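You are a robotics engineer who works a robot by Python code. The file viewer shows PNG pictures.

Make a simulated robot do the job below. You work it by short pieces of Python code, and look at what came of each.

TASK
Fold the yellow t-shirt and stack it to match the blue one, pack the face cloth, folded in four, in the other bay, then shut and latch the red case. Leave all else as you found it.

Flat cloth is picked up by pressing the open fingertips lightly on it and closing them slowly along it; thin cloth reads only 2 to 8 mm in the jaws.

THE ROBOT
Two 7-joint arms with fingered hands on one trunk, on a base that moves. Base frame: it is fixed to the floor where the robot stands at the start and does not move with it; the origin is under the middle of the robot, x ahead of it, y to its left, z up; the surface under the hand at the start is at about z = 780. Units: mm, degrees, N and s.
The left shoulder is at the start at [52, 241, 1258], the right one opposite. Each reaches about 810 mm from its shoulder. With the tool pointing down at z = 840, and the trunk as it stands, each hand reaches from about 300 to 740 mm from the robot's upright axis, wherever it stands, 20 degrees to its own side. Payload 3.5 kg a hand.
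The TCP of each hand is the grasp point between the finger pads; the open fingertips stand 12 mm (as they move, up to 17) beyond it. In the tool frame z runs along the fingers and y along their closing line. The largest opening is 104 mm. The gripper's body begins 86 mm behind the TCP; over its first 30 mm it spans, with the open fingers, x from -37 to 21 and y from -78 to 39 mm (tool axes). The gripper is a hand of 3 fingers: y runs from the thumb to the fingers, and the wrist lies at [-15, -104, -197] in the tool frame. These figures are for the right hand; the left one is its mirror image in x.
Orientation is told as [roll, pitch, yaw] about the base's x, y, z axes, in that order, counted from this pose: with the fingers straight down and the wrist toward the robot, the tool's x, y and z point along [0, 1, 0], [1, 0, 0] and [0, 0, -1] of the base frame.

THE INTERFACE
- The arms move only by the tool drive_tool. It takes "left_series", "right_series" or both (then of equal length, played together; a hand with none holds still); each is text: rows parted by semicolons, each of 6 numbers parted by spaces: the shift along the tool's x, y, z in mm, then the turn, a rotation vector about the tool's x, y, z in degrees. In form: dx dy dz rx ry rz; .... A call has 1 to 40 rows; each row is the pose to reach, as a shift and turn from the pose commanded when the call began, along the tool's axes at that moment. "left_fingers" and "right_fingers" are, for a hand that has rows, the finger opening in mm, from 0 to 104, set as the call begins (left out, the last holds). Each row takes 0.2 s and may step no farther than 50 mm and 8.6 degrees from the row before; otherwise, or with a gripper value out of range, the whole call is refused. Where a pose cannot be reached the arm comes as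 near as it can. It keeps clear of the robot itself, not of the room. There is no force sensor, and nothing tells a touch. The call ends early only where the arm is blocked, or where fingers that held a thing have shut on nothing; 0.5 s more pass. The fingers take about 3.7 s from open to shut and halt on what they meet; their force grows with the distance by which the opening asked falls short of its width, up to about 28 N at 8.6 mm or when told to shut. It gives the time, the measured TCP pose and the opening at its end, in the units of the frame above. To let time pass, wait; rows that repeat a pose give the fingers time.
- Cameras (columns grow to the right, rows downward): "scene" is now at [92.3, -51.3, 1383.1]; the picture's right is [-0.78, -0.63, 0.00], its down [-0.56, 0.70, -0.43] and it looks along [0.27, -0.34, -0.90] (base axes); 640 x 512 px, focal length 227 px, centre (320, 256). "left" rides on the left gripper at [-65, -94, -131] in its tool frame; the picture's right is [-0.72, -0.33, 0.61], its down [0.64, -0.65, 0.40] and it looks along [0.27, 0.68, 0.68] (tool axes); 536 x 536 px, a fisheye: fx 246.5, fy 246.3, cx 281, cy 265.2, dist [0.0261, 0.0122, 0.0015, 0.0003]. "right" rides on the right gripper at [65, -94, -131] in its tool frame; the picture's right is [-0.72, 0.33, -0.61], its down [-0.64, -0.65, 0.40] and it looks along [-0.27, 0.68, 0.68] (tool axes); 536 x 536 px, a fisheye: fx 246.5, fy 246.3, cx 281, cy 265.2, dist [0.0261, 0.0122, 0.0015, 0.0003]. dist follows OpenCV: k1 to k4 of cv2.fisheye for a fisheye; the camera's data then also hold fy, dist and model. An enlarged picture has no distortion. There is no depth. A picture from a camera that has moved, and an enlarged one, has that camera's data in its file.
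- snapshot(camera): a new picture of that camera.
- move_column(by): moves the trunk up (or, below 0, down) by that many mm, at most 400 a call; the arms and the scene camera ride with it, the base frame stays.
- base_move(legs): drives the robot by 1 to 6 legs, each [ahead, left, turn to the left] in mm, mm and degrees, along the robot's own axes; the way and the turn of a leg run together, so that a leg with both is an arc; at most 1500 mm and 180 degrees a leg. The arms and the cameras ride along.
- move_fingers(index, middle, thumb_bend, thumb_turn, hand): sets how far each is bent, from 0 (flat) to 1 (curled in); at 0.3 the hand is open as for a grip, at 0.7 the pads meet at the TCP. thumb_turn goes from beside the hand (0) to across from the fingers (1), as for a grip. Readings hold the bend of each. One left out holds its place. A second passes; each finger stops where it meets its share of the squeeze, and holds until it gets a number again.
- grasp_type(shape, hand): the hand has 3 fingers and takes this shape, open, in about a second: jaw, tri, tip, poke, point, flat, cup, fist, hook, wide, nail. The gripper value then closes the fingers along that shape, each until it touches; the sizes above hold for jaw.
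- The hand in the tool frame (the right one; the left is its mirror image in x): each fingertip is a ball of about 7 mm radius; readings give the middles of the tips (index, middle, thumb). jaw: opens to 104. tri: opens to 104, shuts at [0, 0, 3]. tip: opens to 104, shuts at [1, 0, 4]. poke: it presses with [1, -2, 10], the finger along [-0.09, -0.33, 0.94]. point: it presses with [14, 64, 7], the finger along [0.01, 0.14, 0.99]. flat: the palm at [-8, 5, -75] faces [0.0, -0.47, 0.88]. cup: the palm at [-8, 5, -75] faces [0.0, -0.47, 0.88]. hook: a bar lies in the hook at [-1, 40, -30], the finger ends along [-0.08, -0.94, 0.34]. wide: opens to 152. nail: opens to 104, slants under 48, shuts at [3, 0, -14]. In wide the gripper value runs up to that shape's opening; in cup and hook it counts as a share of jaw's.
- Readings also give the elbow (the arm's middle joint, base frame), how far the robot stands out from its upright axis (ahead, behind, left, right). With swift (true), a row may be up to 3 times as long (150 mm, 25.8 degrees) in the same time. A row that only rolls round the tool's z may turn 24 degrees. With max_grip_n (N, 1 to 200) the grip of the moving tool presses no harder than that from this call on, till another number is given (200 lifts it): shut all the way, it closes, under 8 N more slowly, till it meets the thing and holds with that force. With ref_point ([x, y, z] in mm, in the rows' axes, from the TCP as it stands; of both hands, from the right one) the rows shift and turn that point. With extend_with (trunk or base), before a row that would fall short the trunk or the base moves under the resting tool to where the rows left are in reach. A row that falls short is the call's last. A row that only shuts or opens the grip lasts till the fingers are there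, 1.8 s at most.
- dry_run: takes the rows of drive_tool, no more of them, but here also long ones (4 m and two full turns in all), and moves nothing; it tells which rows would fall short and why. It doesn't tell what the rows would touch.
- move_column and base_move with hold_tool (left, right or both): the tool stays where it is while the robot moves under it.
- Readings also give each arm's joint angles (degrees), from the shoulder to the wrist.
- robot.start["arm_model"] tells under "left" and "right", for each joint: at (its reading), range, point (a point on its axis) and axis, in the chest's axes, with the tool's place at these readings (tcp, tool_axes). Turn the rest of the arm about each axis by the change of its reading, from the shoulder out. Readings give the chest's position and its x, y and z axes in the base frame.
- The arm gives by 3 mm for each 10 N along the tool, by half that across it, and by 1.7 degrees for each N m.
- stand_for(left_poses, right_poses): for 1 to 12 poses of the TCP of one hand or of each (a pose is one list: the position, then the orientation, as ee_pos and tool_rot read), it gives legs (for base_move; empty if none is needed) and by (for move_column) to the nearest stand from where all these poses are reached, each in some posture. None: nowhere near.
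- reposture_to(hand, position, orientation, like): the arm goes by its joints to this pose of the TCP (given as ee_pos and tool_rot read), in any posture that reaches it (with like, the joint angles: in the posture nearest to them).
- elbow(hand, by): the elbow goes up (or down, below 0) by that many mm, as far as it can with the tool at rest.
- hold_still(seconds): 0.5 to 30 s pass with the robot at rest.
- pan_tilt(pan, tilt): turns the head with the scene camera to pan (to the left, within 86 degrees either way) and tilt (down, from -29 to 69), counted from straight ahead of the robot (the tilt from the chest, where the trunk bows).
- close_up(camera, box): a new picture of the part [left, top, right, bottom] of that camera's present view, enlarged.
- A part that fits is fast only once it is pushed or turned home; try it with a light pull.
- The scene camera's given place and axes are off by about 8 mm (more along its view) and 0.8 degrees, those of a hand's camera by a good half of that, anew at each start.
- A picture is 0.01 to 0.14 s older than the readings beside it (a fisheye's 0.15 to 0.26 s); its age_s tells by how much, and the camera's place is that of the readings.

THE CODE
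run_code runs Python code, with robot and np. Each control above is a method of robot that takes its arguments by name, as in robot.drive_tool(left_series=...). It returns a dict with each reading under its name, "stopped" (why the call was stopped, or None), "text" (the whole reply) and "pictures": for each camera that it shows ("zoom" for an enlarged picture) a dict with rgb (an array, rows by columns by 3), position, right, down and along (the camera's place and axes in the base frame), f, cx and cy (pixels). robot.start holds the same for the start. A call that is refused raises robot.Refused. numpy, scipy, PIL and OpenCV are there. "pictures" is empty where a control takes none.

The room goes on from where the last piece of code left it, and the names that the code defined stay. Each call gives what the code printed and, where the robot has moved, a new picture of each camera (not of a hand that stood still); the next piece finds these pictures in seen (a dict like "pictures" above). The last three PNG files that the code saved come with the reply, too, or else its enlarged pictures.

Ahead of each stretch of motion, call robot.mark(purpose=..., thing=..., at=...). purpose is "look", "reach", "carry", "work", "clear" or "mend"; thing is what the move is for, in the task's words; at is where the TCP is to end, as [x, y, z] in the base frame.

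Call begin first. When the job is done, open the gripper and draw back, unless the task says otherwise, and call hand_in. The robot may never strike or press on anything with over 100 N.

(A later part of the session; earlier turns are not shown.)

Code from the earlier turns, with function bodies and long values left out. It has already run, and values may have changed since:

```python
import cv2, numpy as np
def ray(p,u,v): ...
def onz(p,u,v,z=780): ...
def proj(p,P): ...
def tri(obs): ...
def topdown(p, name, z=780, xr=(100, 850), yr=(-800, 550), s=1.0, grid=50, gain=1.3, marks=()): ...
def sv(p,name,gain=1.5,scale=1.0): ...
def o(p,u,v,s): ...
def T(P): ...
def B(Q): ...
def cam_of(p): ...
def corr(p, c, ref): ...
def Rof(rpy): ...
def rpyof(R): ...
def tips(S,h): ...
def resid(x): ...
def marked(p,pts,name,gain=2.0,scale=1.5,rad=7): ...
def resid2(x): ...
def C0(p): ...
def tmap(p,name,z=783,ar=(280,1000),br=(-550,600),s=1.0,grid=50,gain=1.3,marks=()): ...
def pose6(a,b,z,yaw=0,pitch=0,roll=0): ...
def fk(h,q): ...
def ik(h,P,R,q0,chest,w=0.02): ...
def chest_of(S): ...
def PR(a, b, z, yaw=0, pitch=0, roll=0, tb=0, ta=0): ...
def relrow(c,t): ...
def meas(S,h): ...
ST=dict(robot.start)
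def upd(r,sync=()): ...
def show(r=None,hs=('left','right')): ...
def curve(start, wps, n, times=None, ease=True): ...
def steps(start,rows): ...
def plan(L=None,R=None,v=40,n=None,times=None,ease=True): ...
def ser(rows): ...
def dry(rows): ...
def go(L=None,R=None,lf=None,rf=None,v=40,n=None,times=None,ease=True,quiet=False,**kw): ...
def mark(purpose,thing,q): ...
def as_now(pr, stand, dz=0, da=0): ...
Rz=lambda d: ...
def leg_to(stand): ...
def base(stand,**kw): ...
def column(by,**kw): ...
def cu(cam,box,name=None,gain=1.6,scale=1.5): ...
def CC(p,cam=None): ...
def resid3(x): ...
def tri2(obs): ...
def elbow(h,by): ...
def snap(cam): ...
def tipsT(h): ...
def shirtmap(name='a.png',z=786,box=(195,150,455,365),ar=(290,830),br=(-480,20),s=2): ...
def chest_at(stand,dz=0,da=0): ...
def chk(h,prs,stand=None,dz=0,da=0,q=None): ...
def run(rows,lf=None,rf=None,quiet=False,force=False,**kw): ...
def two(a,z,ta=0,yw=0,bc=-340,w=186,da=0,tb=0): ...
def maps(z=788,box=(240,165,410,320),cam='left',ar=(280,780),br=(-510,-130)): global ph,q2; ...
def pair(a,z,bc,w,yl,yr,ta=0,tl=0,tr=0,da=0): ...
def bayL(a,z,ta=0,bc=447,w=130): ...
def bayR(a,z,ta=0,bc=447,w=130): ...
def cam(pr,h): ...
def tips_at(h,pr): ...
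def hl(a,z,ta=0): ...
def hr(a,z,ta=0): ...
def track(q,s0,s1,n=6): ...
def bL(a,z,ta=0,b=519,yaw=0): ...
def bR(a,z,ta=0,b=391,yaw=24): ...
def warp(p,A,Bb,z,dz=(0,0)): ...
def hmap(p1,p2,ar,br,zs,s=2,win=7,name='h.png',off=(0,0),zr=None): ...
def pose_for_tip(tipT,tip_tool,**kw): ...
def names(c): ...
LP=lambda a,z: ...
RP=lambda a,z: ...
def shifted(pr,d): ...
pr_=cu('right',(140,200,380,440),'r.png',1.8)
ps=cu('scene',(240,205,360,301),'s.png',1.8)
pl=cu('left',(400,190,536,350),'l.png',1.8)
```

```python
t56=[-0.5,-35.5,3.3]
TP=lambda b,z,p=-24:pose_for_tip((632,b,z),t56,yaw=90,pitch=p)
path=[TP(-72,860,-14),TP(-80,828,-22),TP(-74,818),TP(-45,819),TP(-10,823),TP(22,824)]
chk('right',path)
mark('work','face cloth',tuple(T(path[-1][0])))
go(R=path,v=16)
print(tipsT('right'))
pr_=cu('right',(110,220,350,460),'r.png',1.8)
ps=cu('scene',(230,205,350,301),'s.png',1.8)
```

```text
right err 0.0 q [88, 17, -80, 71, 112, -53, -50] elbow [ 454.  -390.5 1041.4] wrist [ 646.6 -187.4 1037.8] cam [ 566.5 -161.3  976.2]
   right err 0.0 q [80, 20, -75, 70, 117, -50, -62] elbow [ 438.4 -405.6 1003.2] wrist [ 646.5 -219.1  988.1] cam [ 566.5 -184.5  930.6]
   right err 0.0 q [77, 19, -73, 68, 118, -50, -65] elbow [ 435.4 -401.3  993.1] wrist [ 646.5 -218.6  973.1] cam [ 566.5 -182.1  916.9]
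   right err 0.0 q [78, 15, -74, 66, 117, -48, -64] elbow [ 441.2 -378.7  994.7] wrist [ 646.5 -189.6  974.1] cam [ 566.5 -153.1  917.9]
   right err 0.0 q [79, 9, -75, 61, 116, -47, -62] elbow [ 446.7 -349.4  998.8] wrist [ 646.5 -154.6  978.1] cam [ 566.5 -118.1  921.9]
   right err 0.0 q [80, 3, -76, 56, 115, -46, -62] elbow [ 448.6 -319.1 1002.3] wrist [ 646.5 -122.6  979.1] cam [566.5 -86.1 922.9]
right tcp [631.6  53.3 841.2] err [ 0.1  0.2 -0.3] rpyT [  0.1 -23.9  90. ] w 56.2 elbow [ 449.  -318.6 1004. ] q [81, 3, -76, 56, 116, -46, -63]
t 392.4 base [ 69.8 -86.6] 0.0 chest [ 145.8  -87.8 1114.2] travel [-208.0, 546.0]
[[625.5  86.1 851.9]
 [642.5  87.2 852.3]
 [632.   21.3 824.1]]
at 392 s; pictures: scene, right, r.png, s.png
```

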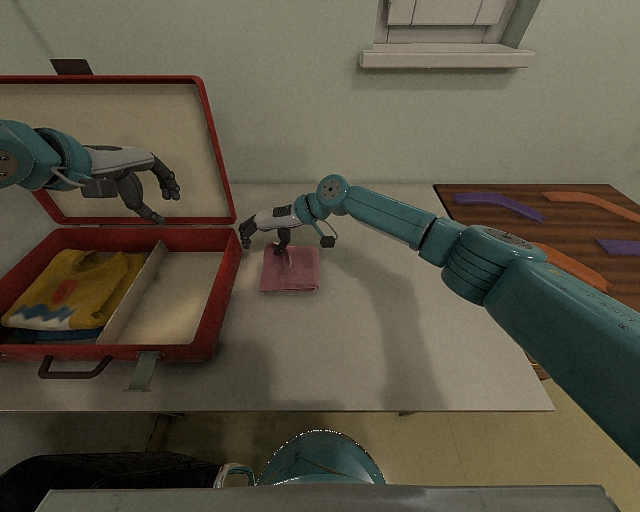

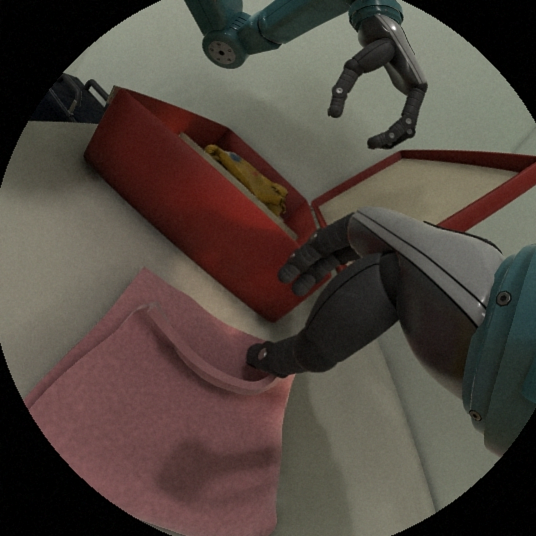

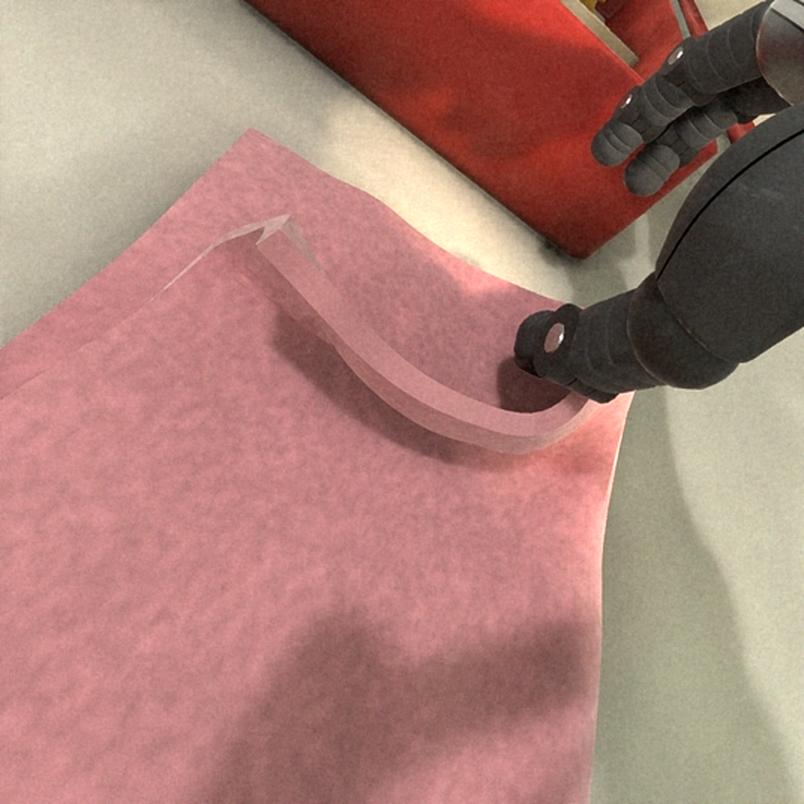

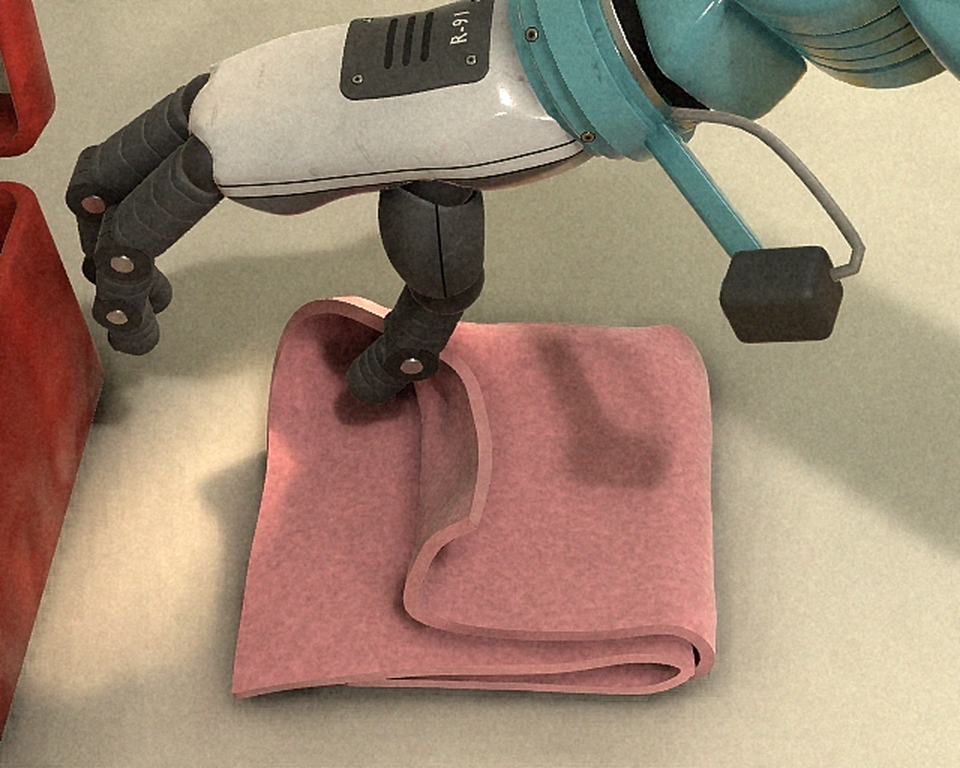

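```python
mark('clear','face cloth',(632,65,895))
go(R=[TP(29,838),TP(38,860,-22),TP(36,882,-18)],v=14)
pr_=cu('right',(90,240,330,480),'r.png',1.8)
ps=cu('scene',(230,205,350,301),'s.png',1.8)
```

```text
right tcp [631.7  69.1 896.1] err [ 0.2  0.3 -0. ] rpyT [  0.  -18.2  90. ] w 56.2 elbow [ 461.3 -300.4 1050. ] q [90, 0, -79, 56, 113, -50, -50]
t 393.9 base [ 69.8 -86.6] 0.0 chest [ 145.8  -87.8 1114.2] travel [-208.0, 546.0]
at 394 s; pictures: scene, right, r.png, s.png
```

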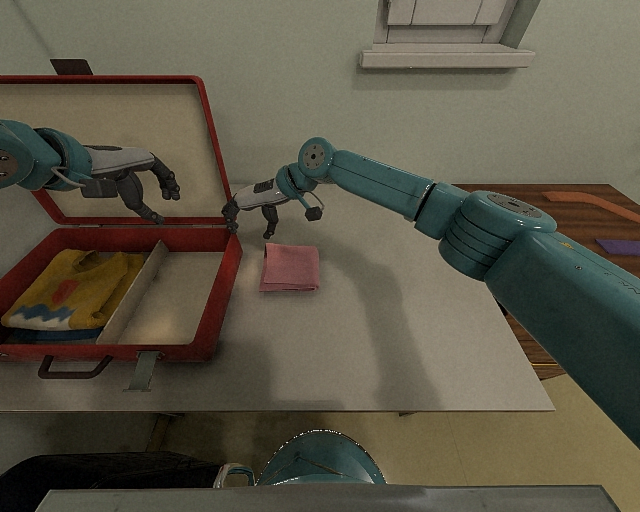

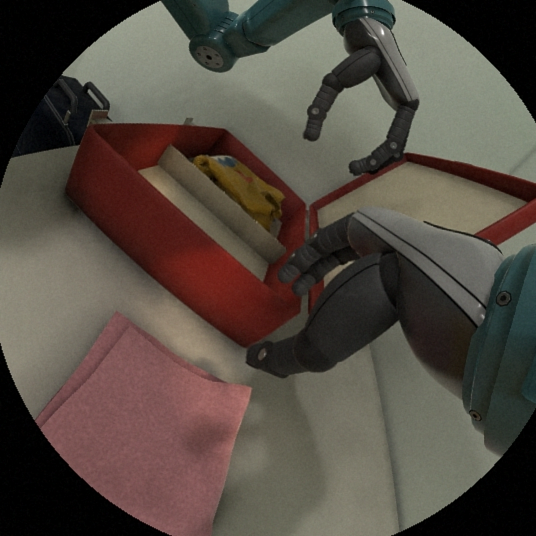

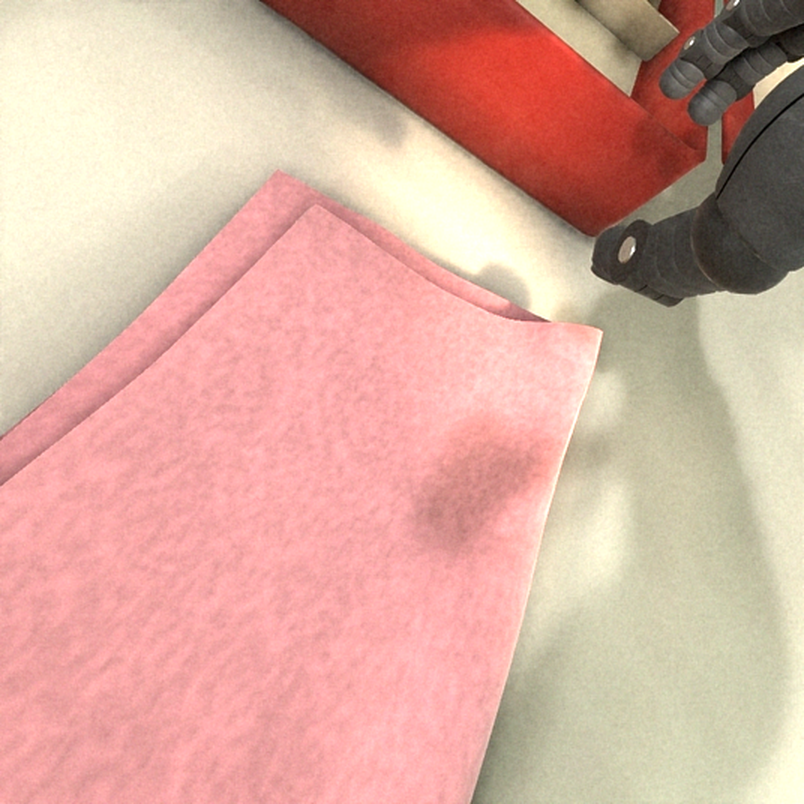

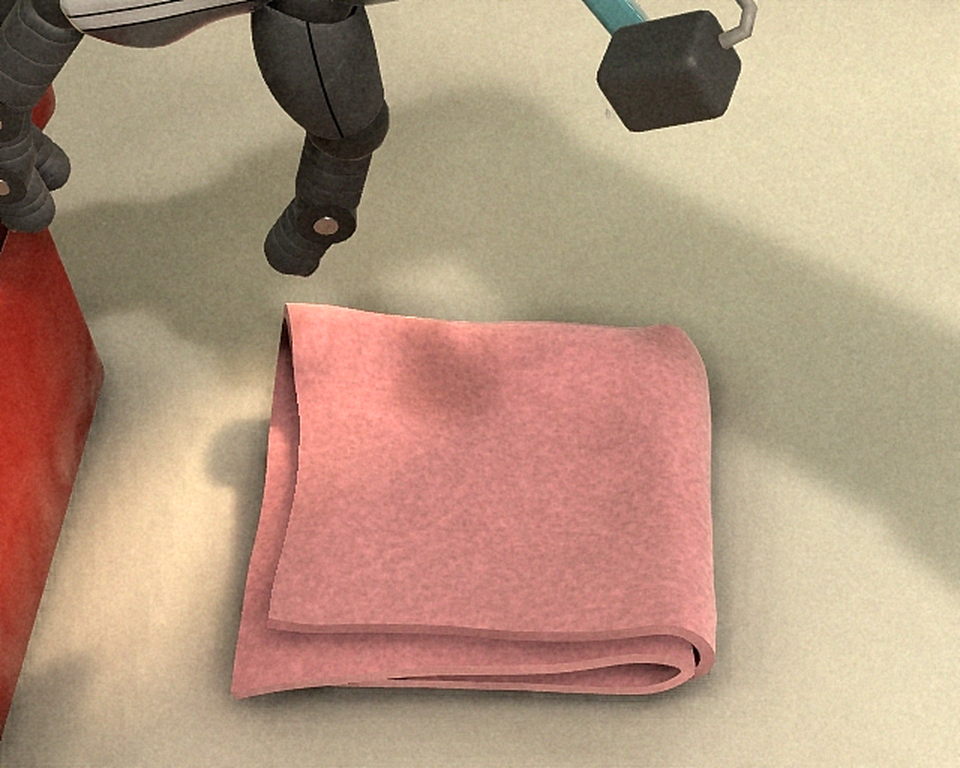

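```python
mark('reach','face cloth',(608,-7,800))
go(R=[PR(618,25,865,yaw=90,pitch=-9),PR(608,-7,825,yaw=90,pitch=-1),PR(608,-8,798.5,yaw=90,pitch=-0.8)],v=16)
print(tipsT('right'))
pr_=cu('right',(140,200,380,440),'r.png',1.8)
ps=cu('scene',(230,205,350,301),'s.png',1.8)
```

```text
right tcp [607.9  -7.3 802.1] err [-0.1  0.7  3.6] rpyT [-0.2 -1.  89.9] w 56.4 elbow [ 461. -338. 1046.] q [90, 7, -93, 66, 105, -49, -41]
t 396.8 base [ 69.8 -86.6] 0.0 chest [ 144.9  -88.  1114.7] travel [-208.0, 546.0]
[[601.9  27.1 799.2]
 [619.3  27.7 799.5]
 [607.7 -43.7 798.6]]
at 397 s; pictures: scene, right, r.png, s.png
```

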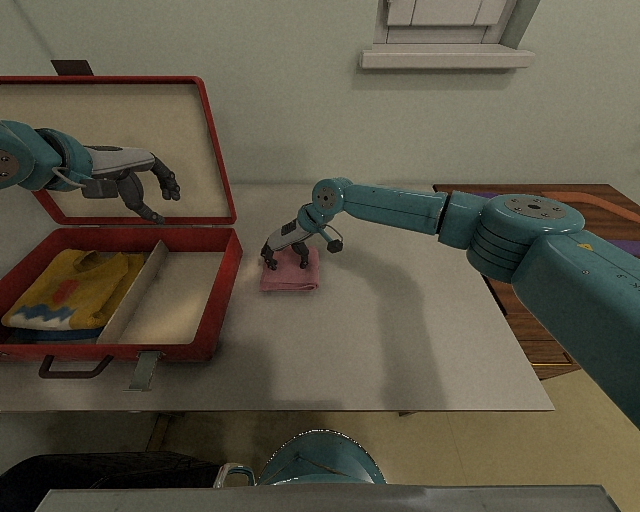

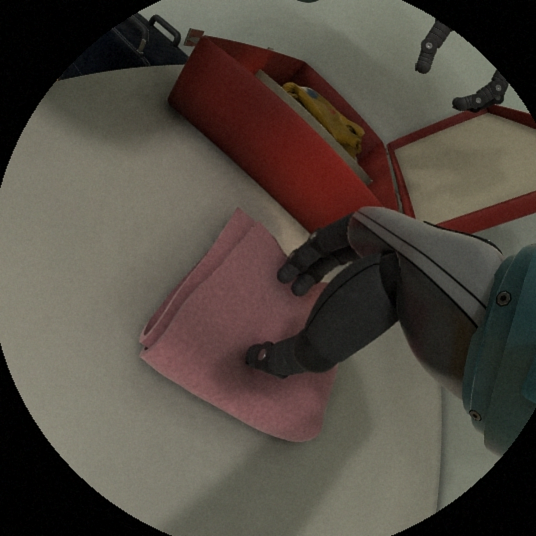

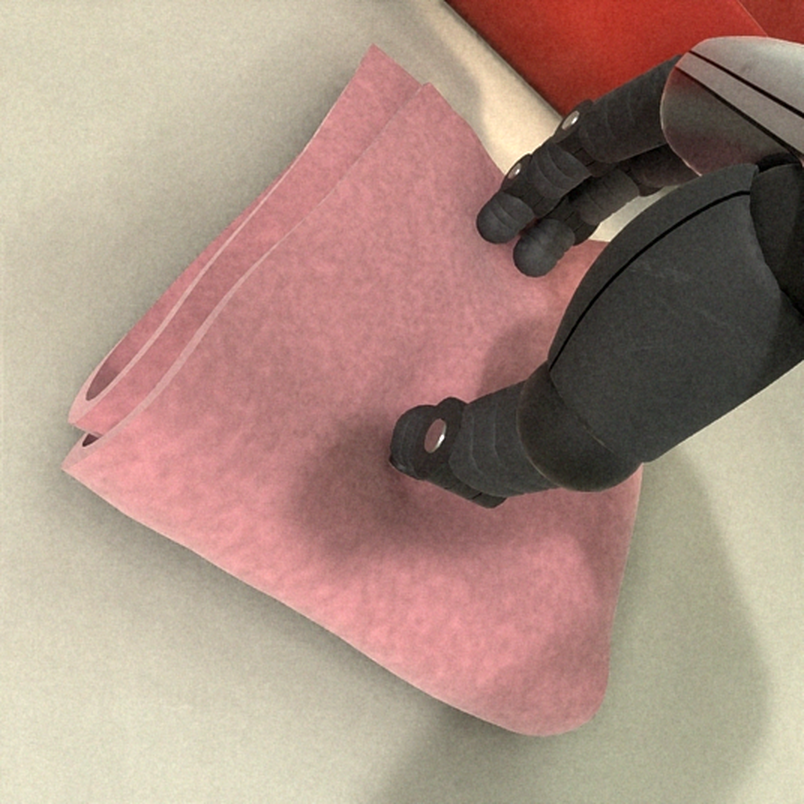

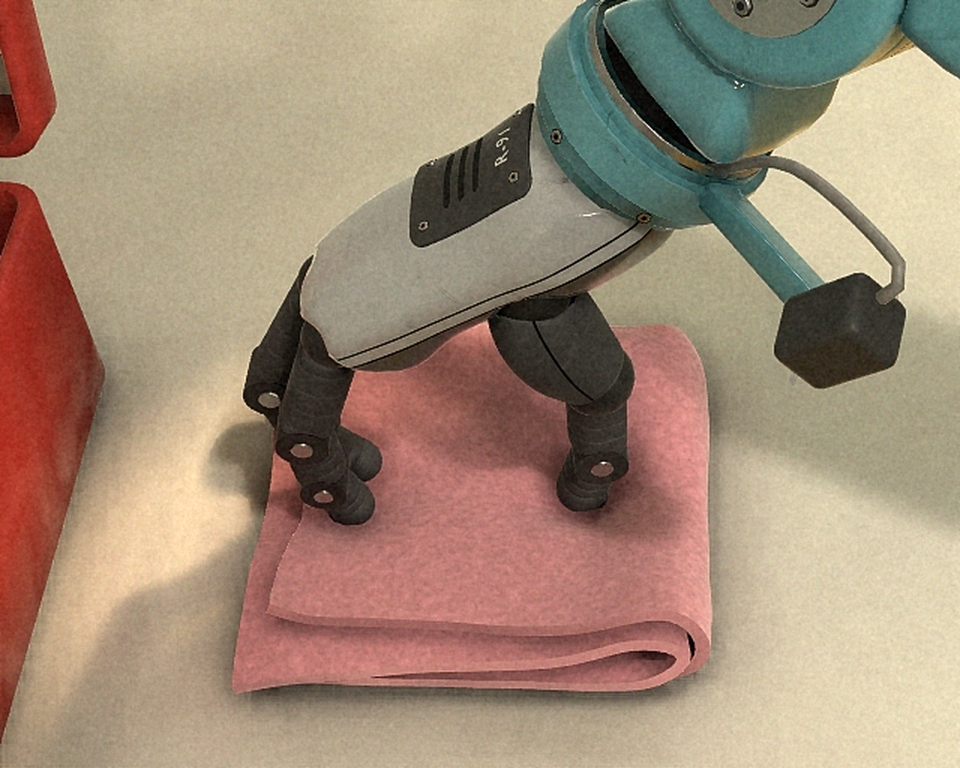

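```python
go(R=[PR(608,-8,798.5,yaw=90,pitch=-0.8)],rf=0,n=11,quiet=True)
print(ST['right_fingertips'],ST['right_gripper_width'])
mark('carry','face cloth',(608,-8,850))
go(R=[PR(608,-8,850,yaw=90)],n=4)
print(ST['right_fingertips'])
pr_=cu('right',(140,200,380,440),'r.png',1.8)
ps=cu('scene',(230,205,350,301),'s.png',1.8)
pl=cu('left',(400,190,536,350),'l.png',1.8)
```

```text
[[6.5, 3.5, 3.8], [-10.8, 1.9, 5.2], [2.2, -20.9, 5.0]] 0.0
right tcp [608.2  -8.  849.9] err [ 0.2  0.  -0.1] rpyT [ 0.   0.1 89.9] w 0.0 elbow [ 465.3 -341.9 1072. ] q [95, 8, -91, 69, 105, -54, -36]
t 403.4 base [ 69.8 -86.6] 0.0 chest [ 145.7  -87.7 1114.5] travel [-208.0, 546.0]
[[6.5, 3.5, 3.8], [-10.8, 1.9, 5.2], [2.2, -20.9, 5.0]]
at 404 s; pictures: scene, right, r.png, s.png, l.png
```

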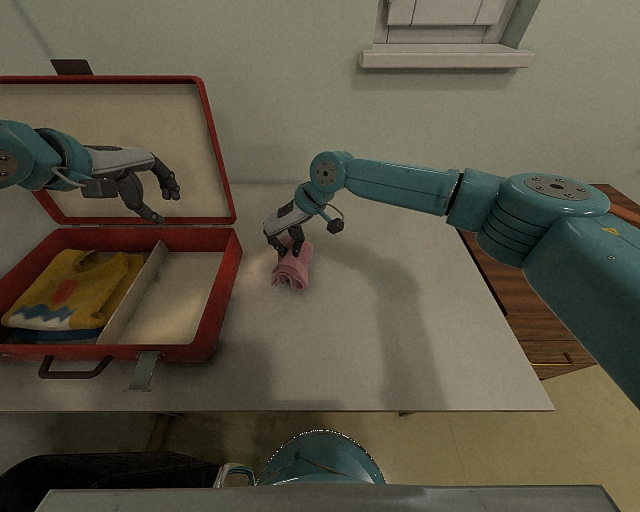

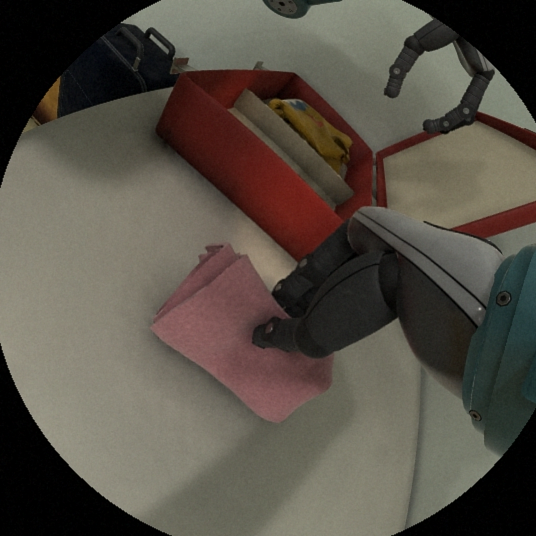

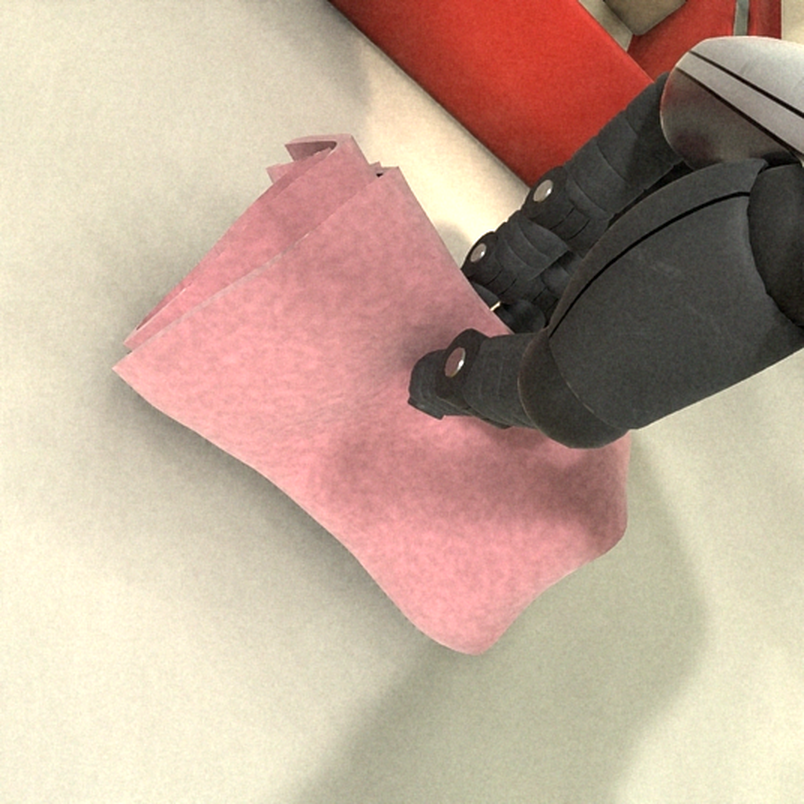

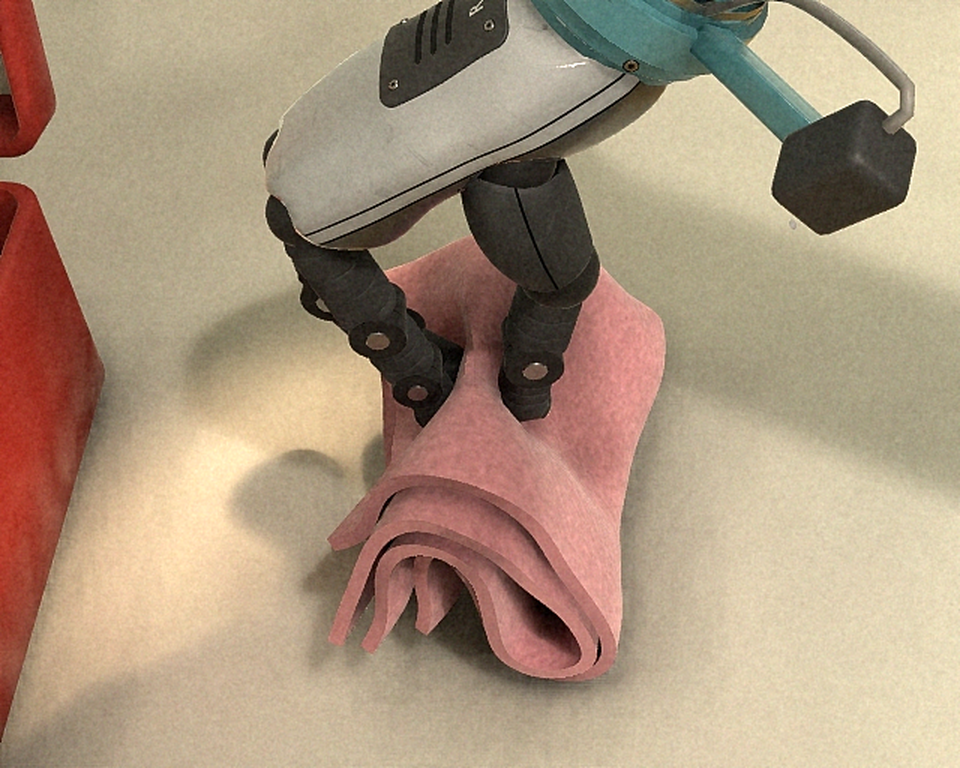

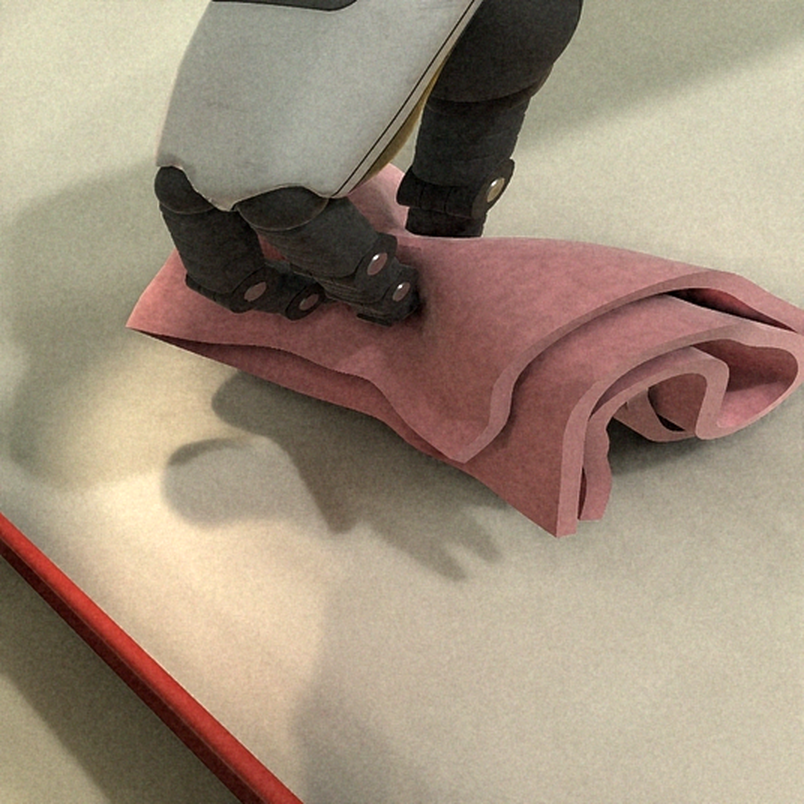

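```python
s1=cu('scene',(20,40,130,110),'s1.png',1.8)
l1=cu('left',(40,190,140,290),'l1.png',1.8)
r1=cu('right',(440,90,536,190),'r1.png',1.8)
```

```text
at 404 s; pictures: s1.png, l1.png, r1.png
```

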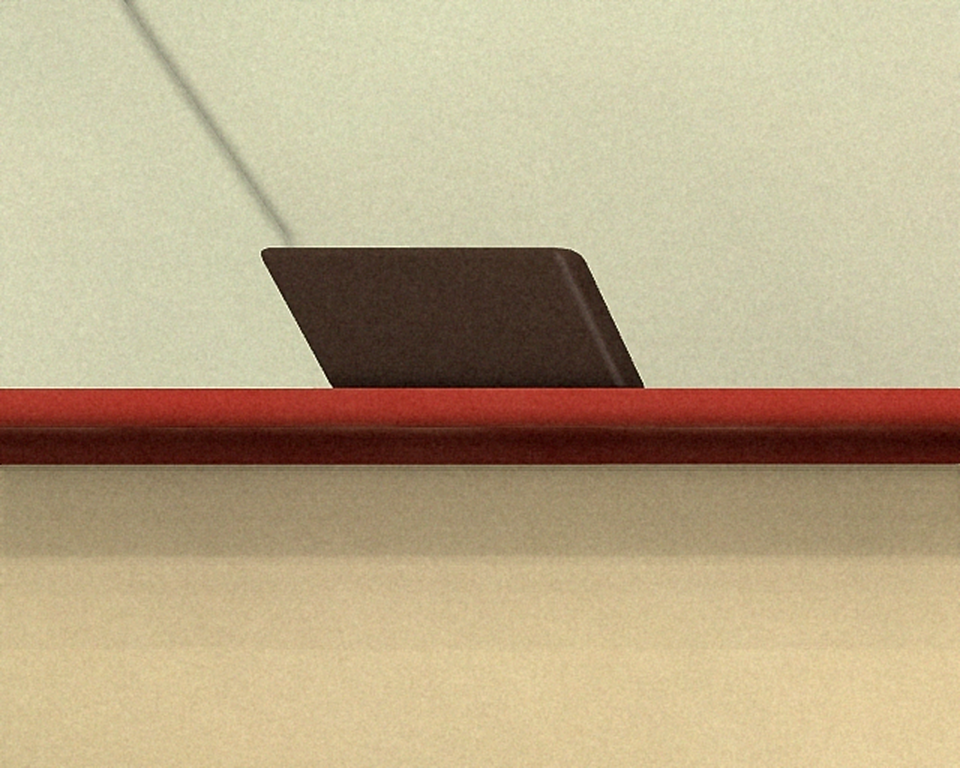

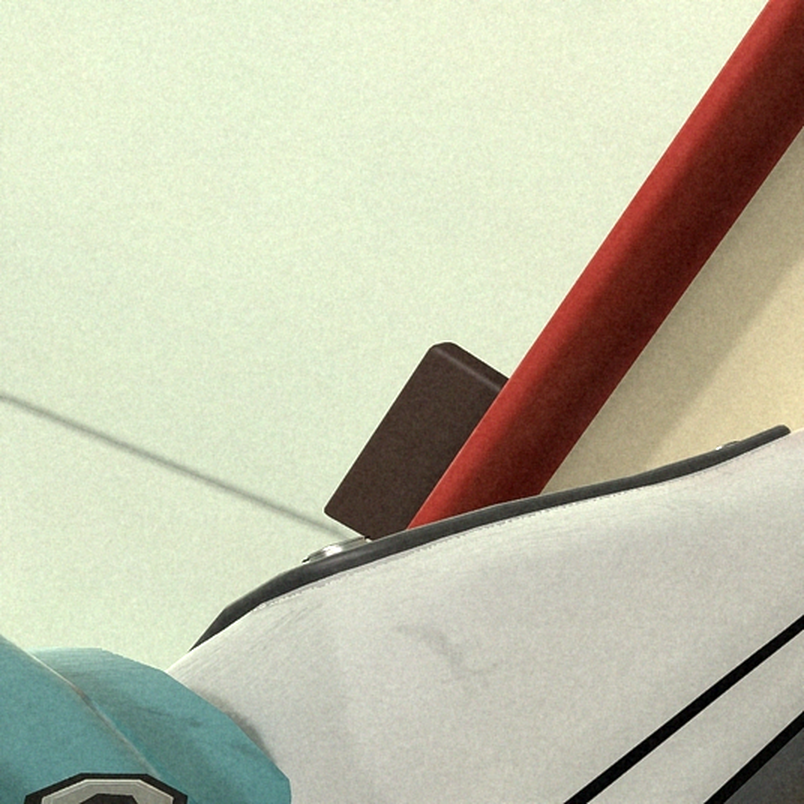

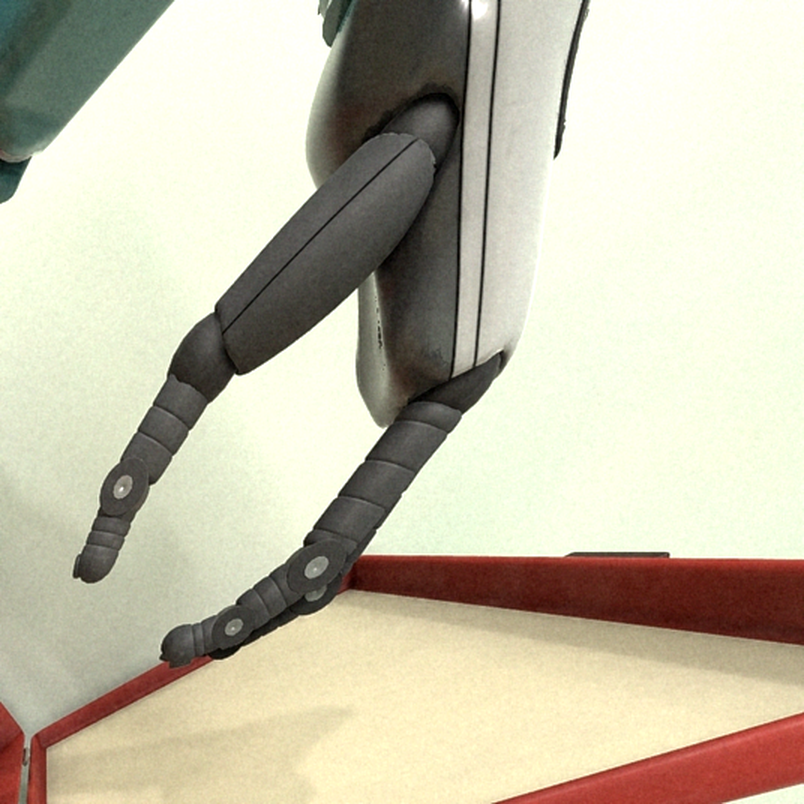

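```python
s2=cu('scene',(100,335,180,399),'s2.png',1.8)
s3=cu('scene',(150,60,280,250),'s3.png',1.8)
r2=cu('right',(150,40,210,100),'r2.png',1.8)
```

```text
at 404 s; pictures: s2.png, s3.png, r2.png
```

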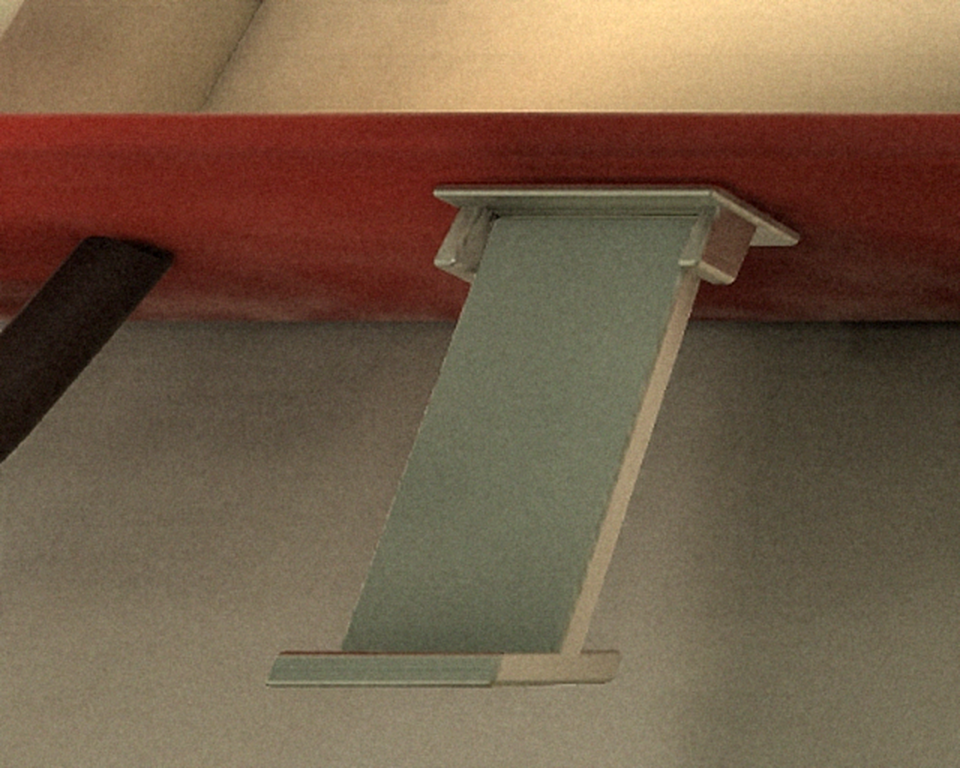

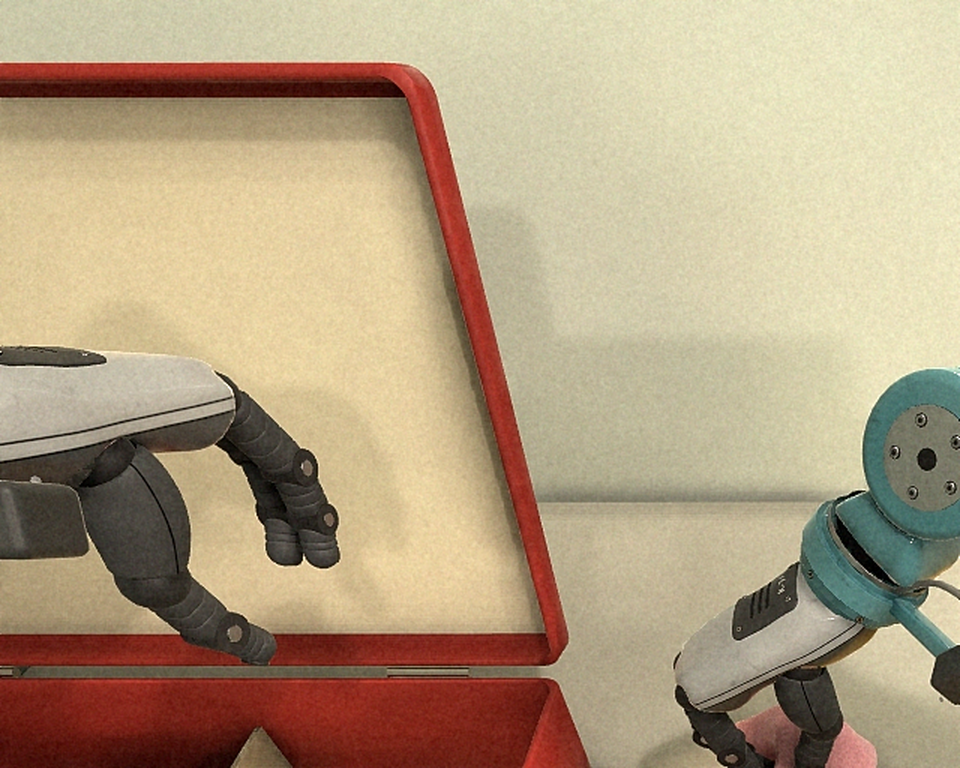

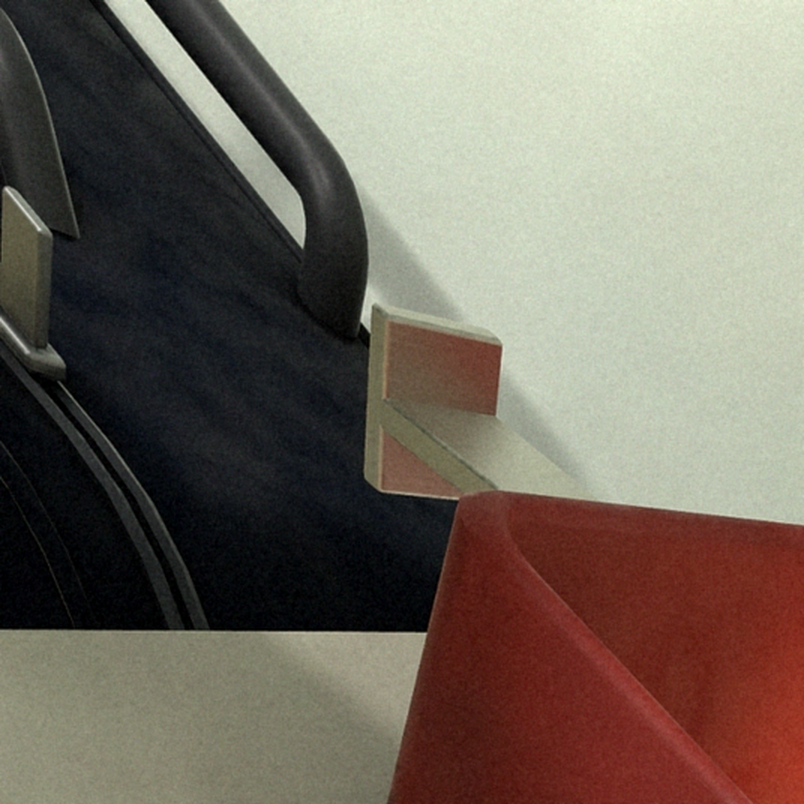

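```python
l2=cu('left',(140,90,380,330),'l2.png',1.8)
r3=cu('right',(350,90,536,276),'r3.png',1.8)
print('tab L',tri2([o(s1,261,251,1.5),o(l1,325,513,1.5),o(r1,568,553,1.5)]))
print('tab R',tri2([o(s1,557,249,1.5),o(l1,433,347,1.5),o(r1,666,553,1.5)]))
print('hook top R',tri2([o(s2,495,670,1.5),o(r2,378,306,1.5)]))
print('hook top L',tri2([o(s2,272,670,1.5),o(r2,496,335,1.5)]))
print('lip bot R',tri2([o(s2,616,668,1.5),o(r2,372,486,1.5)]))
```

```text
tab L (array([ 767.5,  376.2, 1168.5]), array([1.3, 2.5, 2.9]))
tab R (array([ 767.9,  318.2, 1169.1]), array([1.2, 2. , 2.3]))
hook top R (array([325.9, 193.6, 846.7]), array([1., 1.]))
hook top L (array([326.2, 223.1, 846.5]), array([1.3, 1.3]))
lip bot R (array([330.2, 193.9, 822. ]), array([1.2, 1.2]))
at 404 s; pictures: l2.png, r3.png
```

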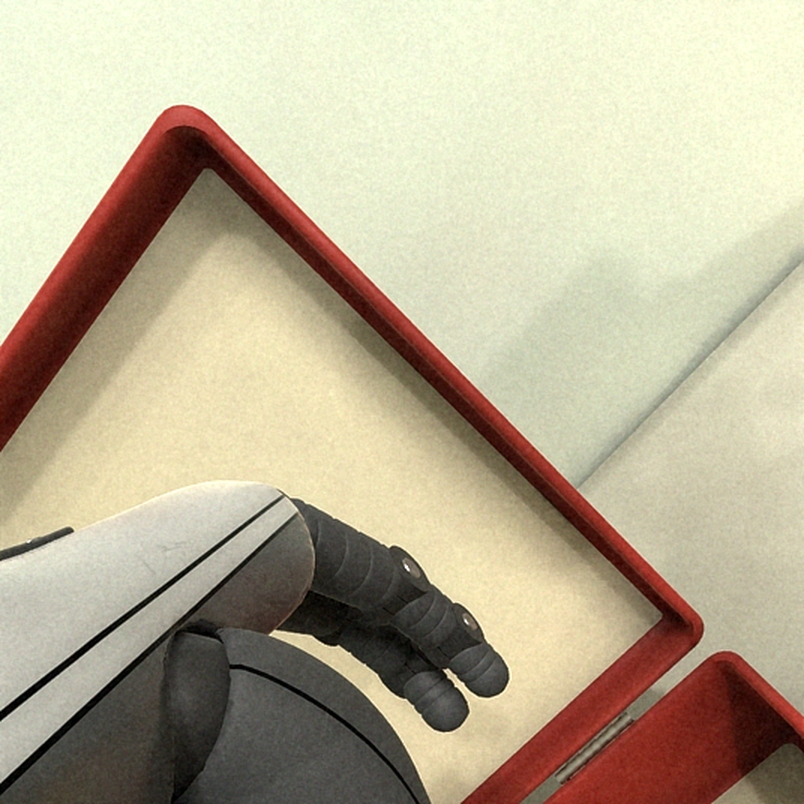

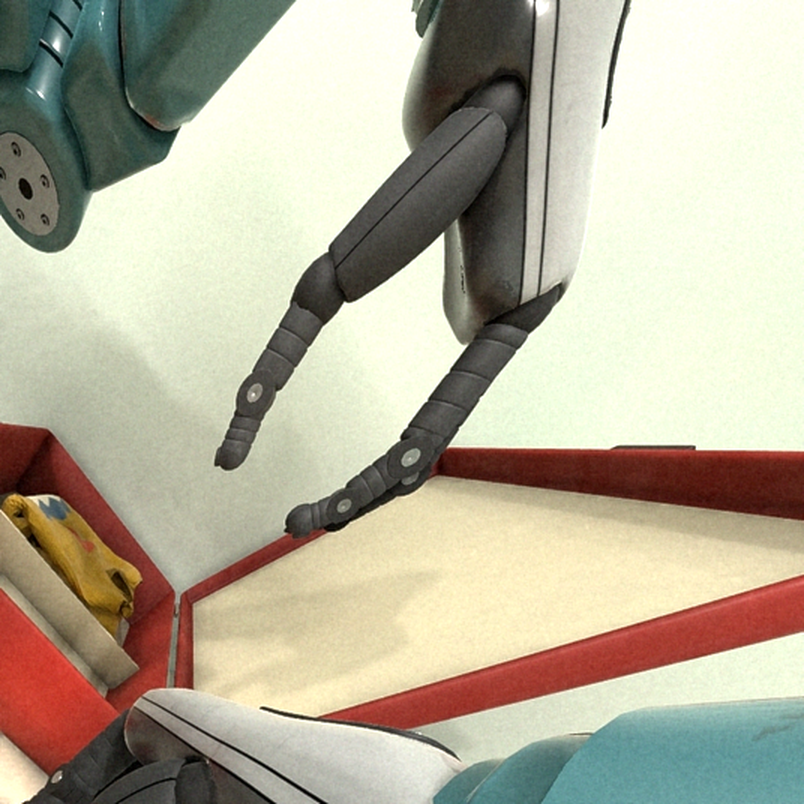

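```python
H=np.array([680.,865.])
def lid_pt(phi,r,h):  # phi: opening angle; r along the lid, h above the parting plane
    c,s=np.cos(np.radians(phi)),np.sin(np.radians(phi))
    return H+r*np.array([-c,s])+h*np.array([s,c])
print(lid_pt(103.5,316,14),lid_pt(0,316,14))
print('cloth')
for yw in (90,70,55):
    chk('right',[PR(580,120,965,yaw=yw),PR(530,235,950,yaw=yw),PR(530,235,850,yaw=yw)])
print('left tab start')
chk('left',[PR(640,290,1130,yaw=0,ta=-20),PR(700,340,1225,yaw=0,ta=-15),PR(758,347,1205,yaw=0,ta=-10),PR(758,347,1160,yaw=0,ta=-10)])
```

```text
[ 767.4 1169. ] [364. 879.]
cloth
   right err 0.0 q [107, -15, -86, 48, 109, -62, -30] elbow [ 447.1 -220.7 1136.4] wrist [ 595.1   15.6 1162.2] cam [ 515.   26. 1096.]
   right err 47.3 q [105, -20, -90, 59, 100, -45, -13] elbow [ 438.4 -198.3 1124.9] wrist [ 521.8   68.9 1129.1] cam [ 465.  141. 1081.]
   right err 49.2 q [90, -20, -90, 57, 86, -42, -15] elbow [ 432.4 -198.3 1051.6] wrist [ 519.3   67.1 1032.4] cam [465. 141. 981.]
   right err 0.0 q [111, -11, -93, 63, 97, -53, 4] elbow [ 452.  -242.1 1155.6] wrist [ 558.5   16.7 1162.2] cam [ 486.8   53.9 1096. ]
   right err 41.8 q [106, -20, -90, 64, 81, -47, 19] elbow [ 438.3 -198.3 1126.7] wrist [ 496.5   75.5 1130.1] cam [ 436.8  168.9 1081. ]
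   right err 43.2 q [89, -20, -90, 62, 65, -44, 18] elbow [ 431.4 -198.3 1047.2] wrist [ 494.8   74.  1032.1] cam [436.8 168.9 981. ]
   right err 0.0 q [113, -11, -94, 68, 85, -55, 29] elbow [ 450.7 -241.9 1162.5] wrist [ 532.5   25.9 1162.2] cam [ 472.8   80.3 1096. ]
   right err 44.8 q [106, -20, -90, 68, 69, -51, 41] elbow [ 438.2 -198.3 1127.5] wrist [ 476.8   79.  1129.8] cam [ 422.8  195.3 1081. ]
   right err 45.9 q [88, -20, -90, 66, 52, -50, 40] elbow [ 430.3 -198.3 1042.8] wrist [ 475.3   77.8 1031.3] cam [422.8 195.3 981. ]
left tab start
   left err 0.0 q [78, 60, -20, 109, 58, -91, 27] elbow [ 323.1  408.  1067.8] wrist [ 474.4  305.2 1279.7] cam [ 506.9  225.  1220.9]
   left err 0.0 q [108, 44, -31, 67, 52, -97, 4] elbow [ 388.3  352.3 1158.7] wrist [ 548.1  355.2 1388.5] cam [ 575.3  275.  1327.2]
   left err 0.0 q [118, 33, -36, 36, 47, -87, -8] elbow [ 412.3  300.9 1204.8] wrist [ 620.9  362.2 1381.1] cam [ 642.7  282.  1317.7]
   left err 0.0 q [107, 38, -34, 50, 49, -87, -3] elbow [ 410.2  325.6 1155.6] wrist [ 620.9  362.2 1336.1] cam [ 642.7  282.  1272.7]
at 404 s; pictures: none, as the robot has not moved
```

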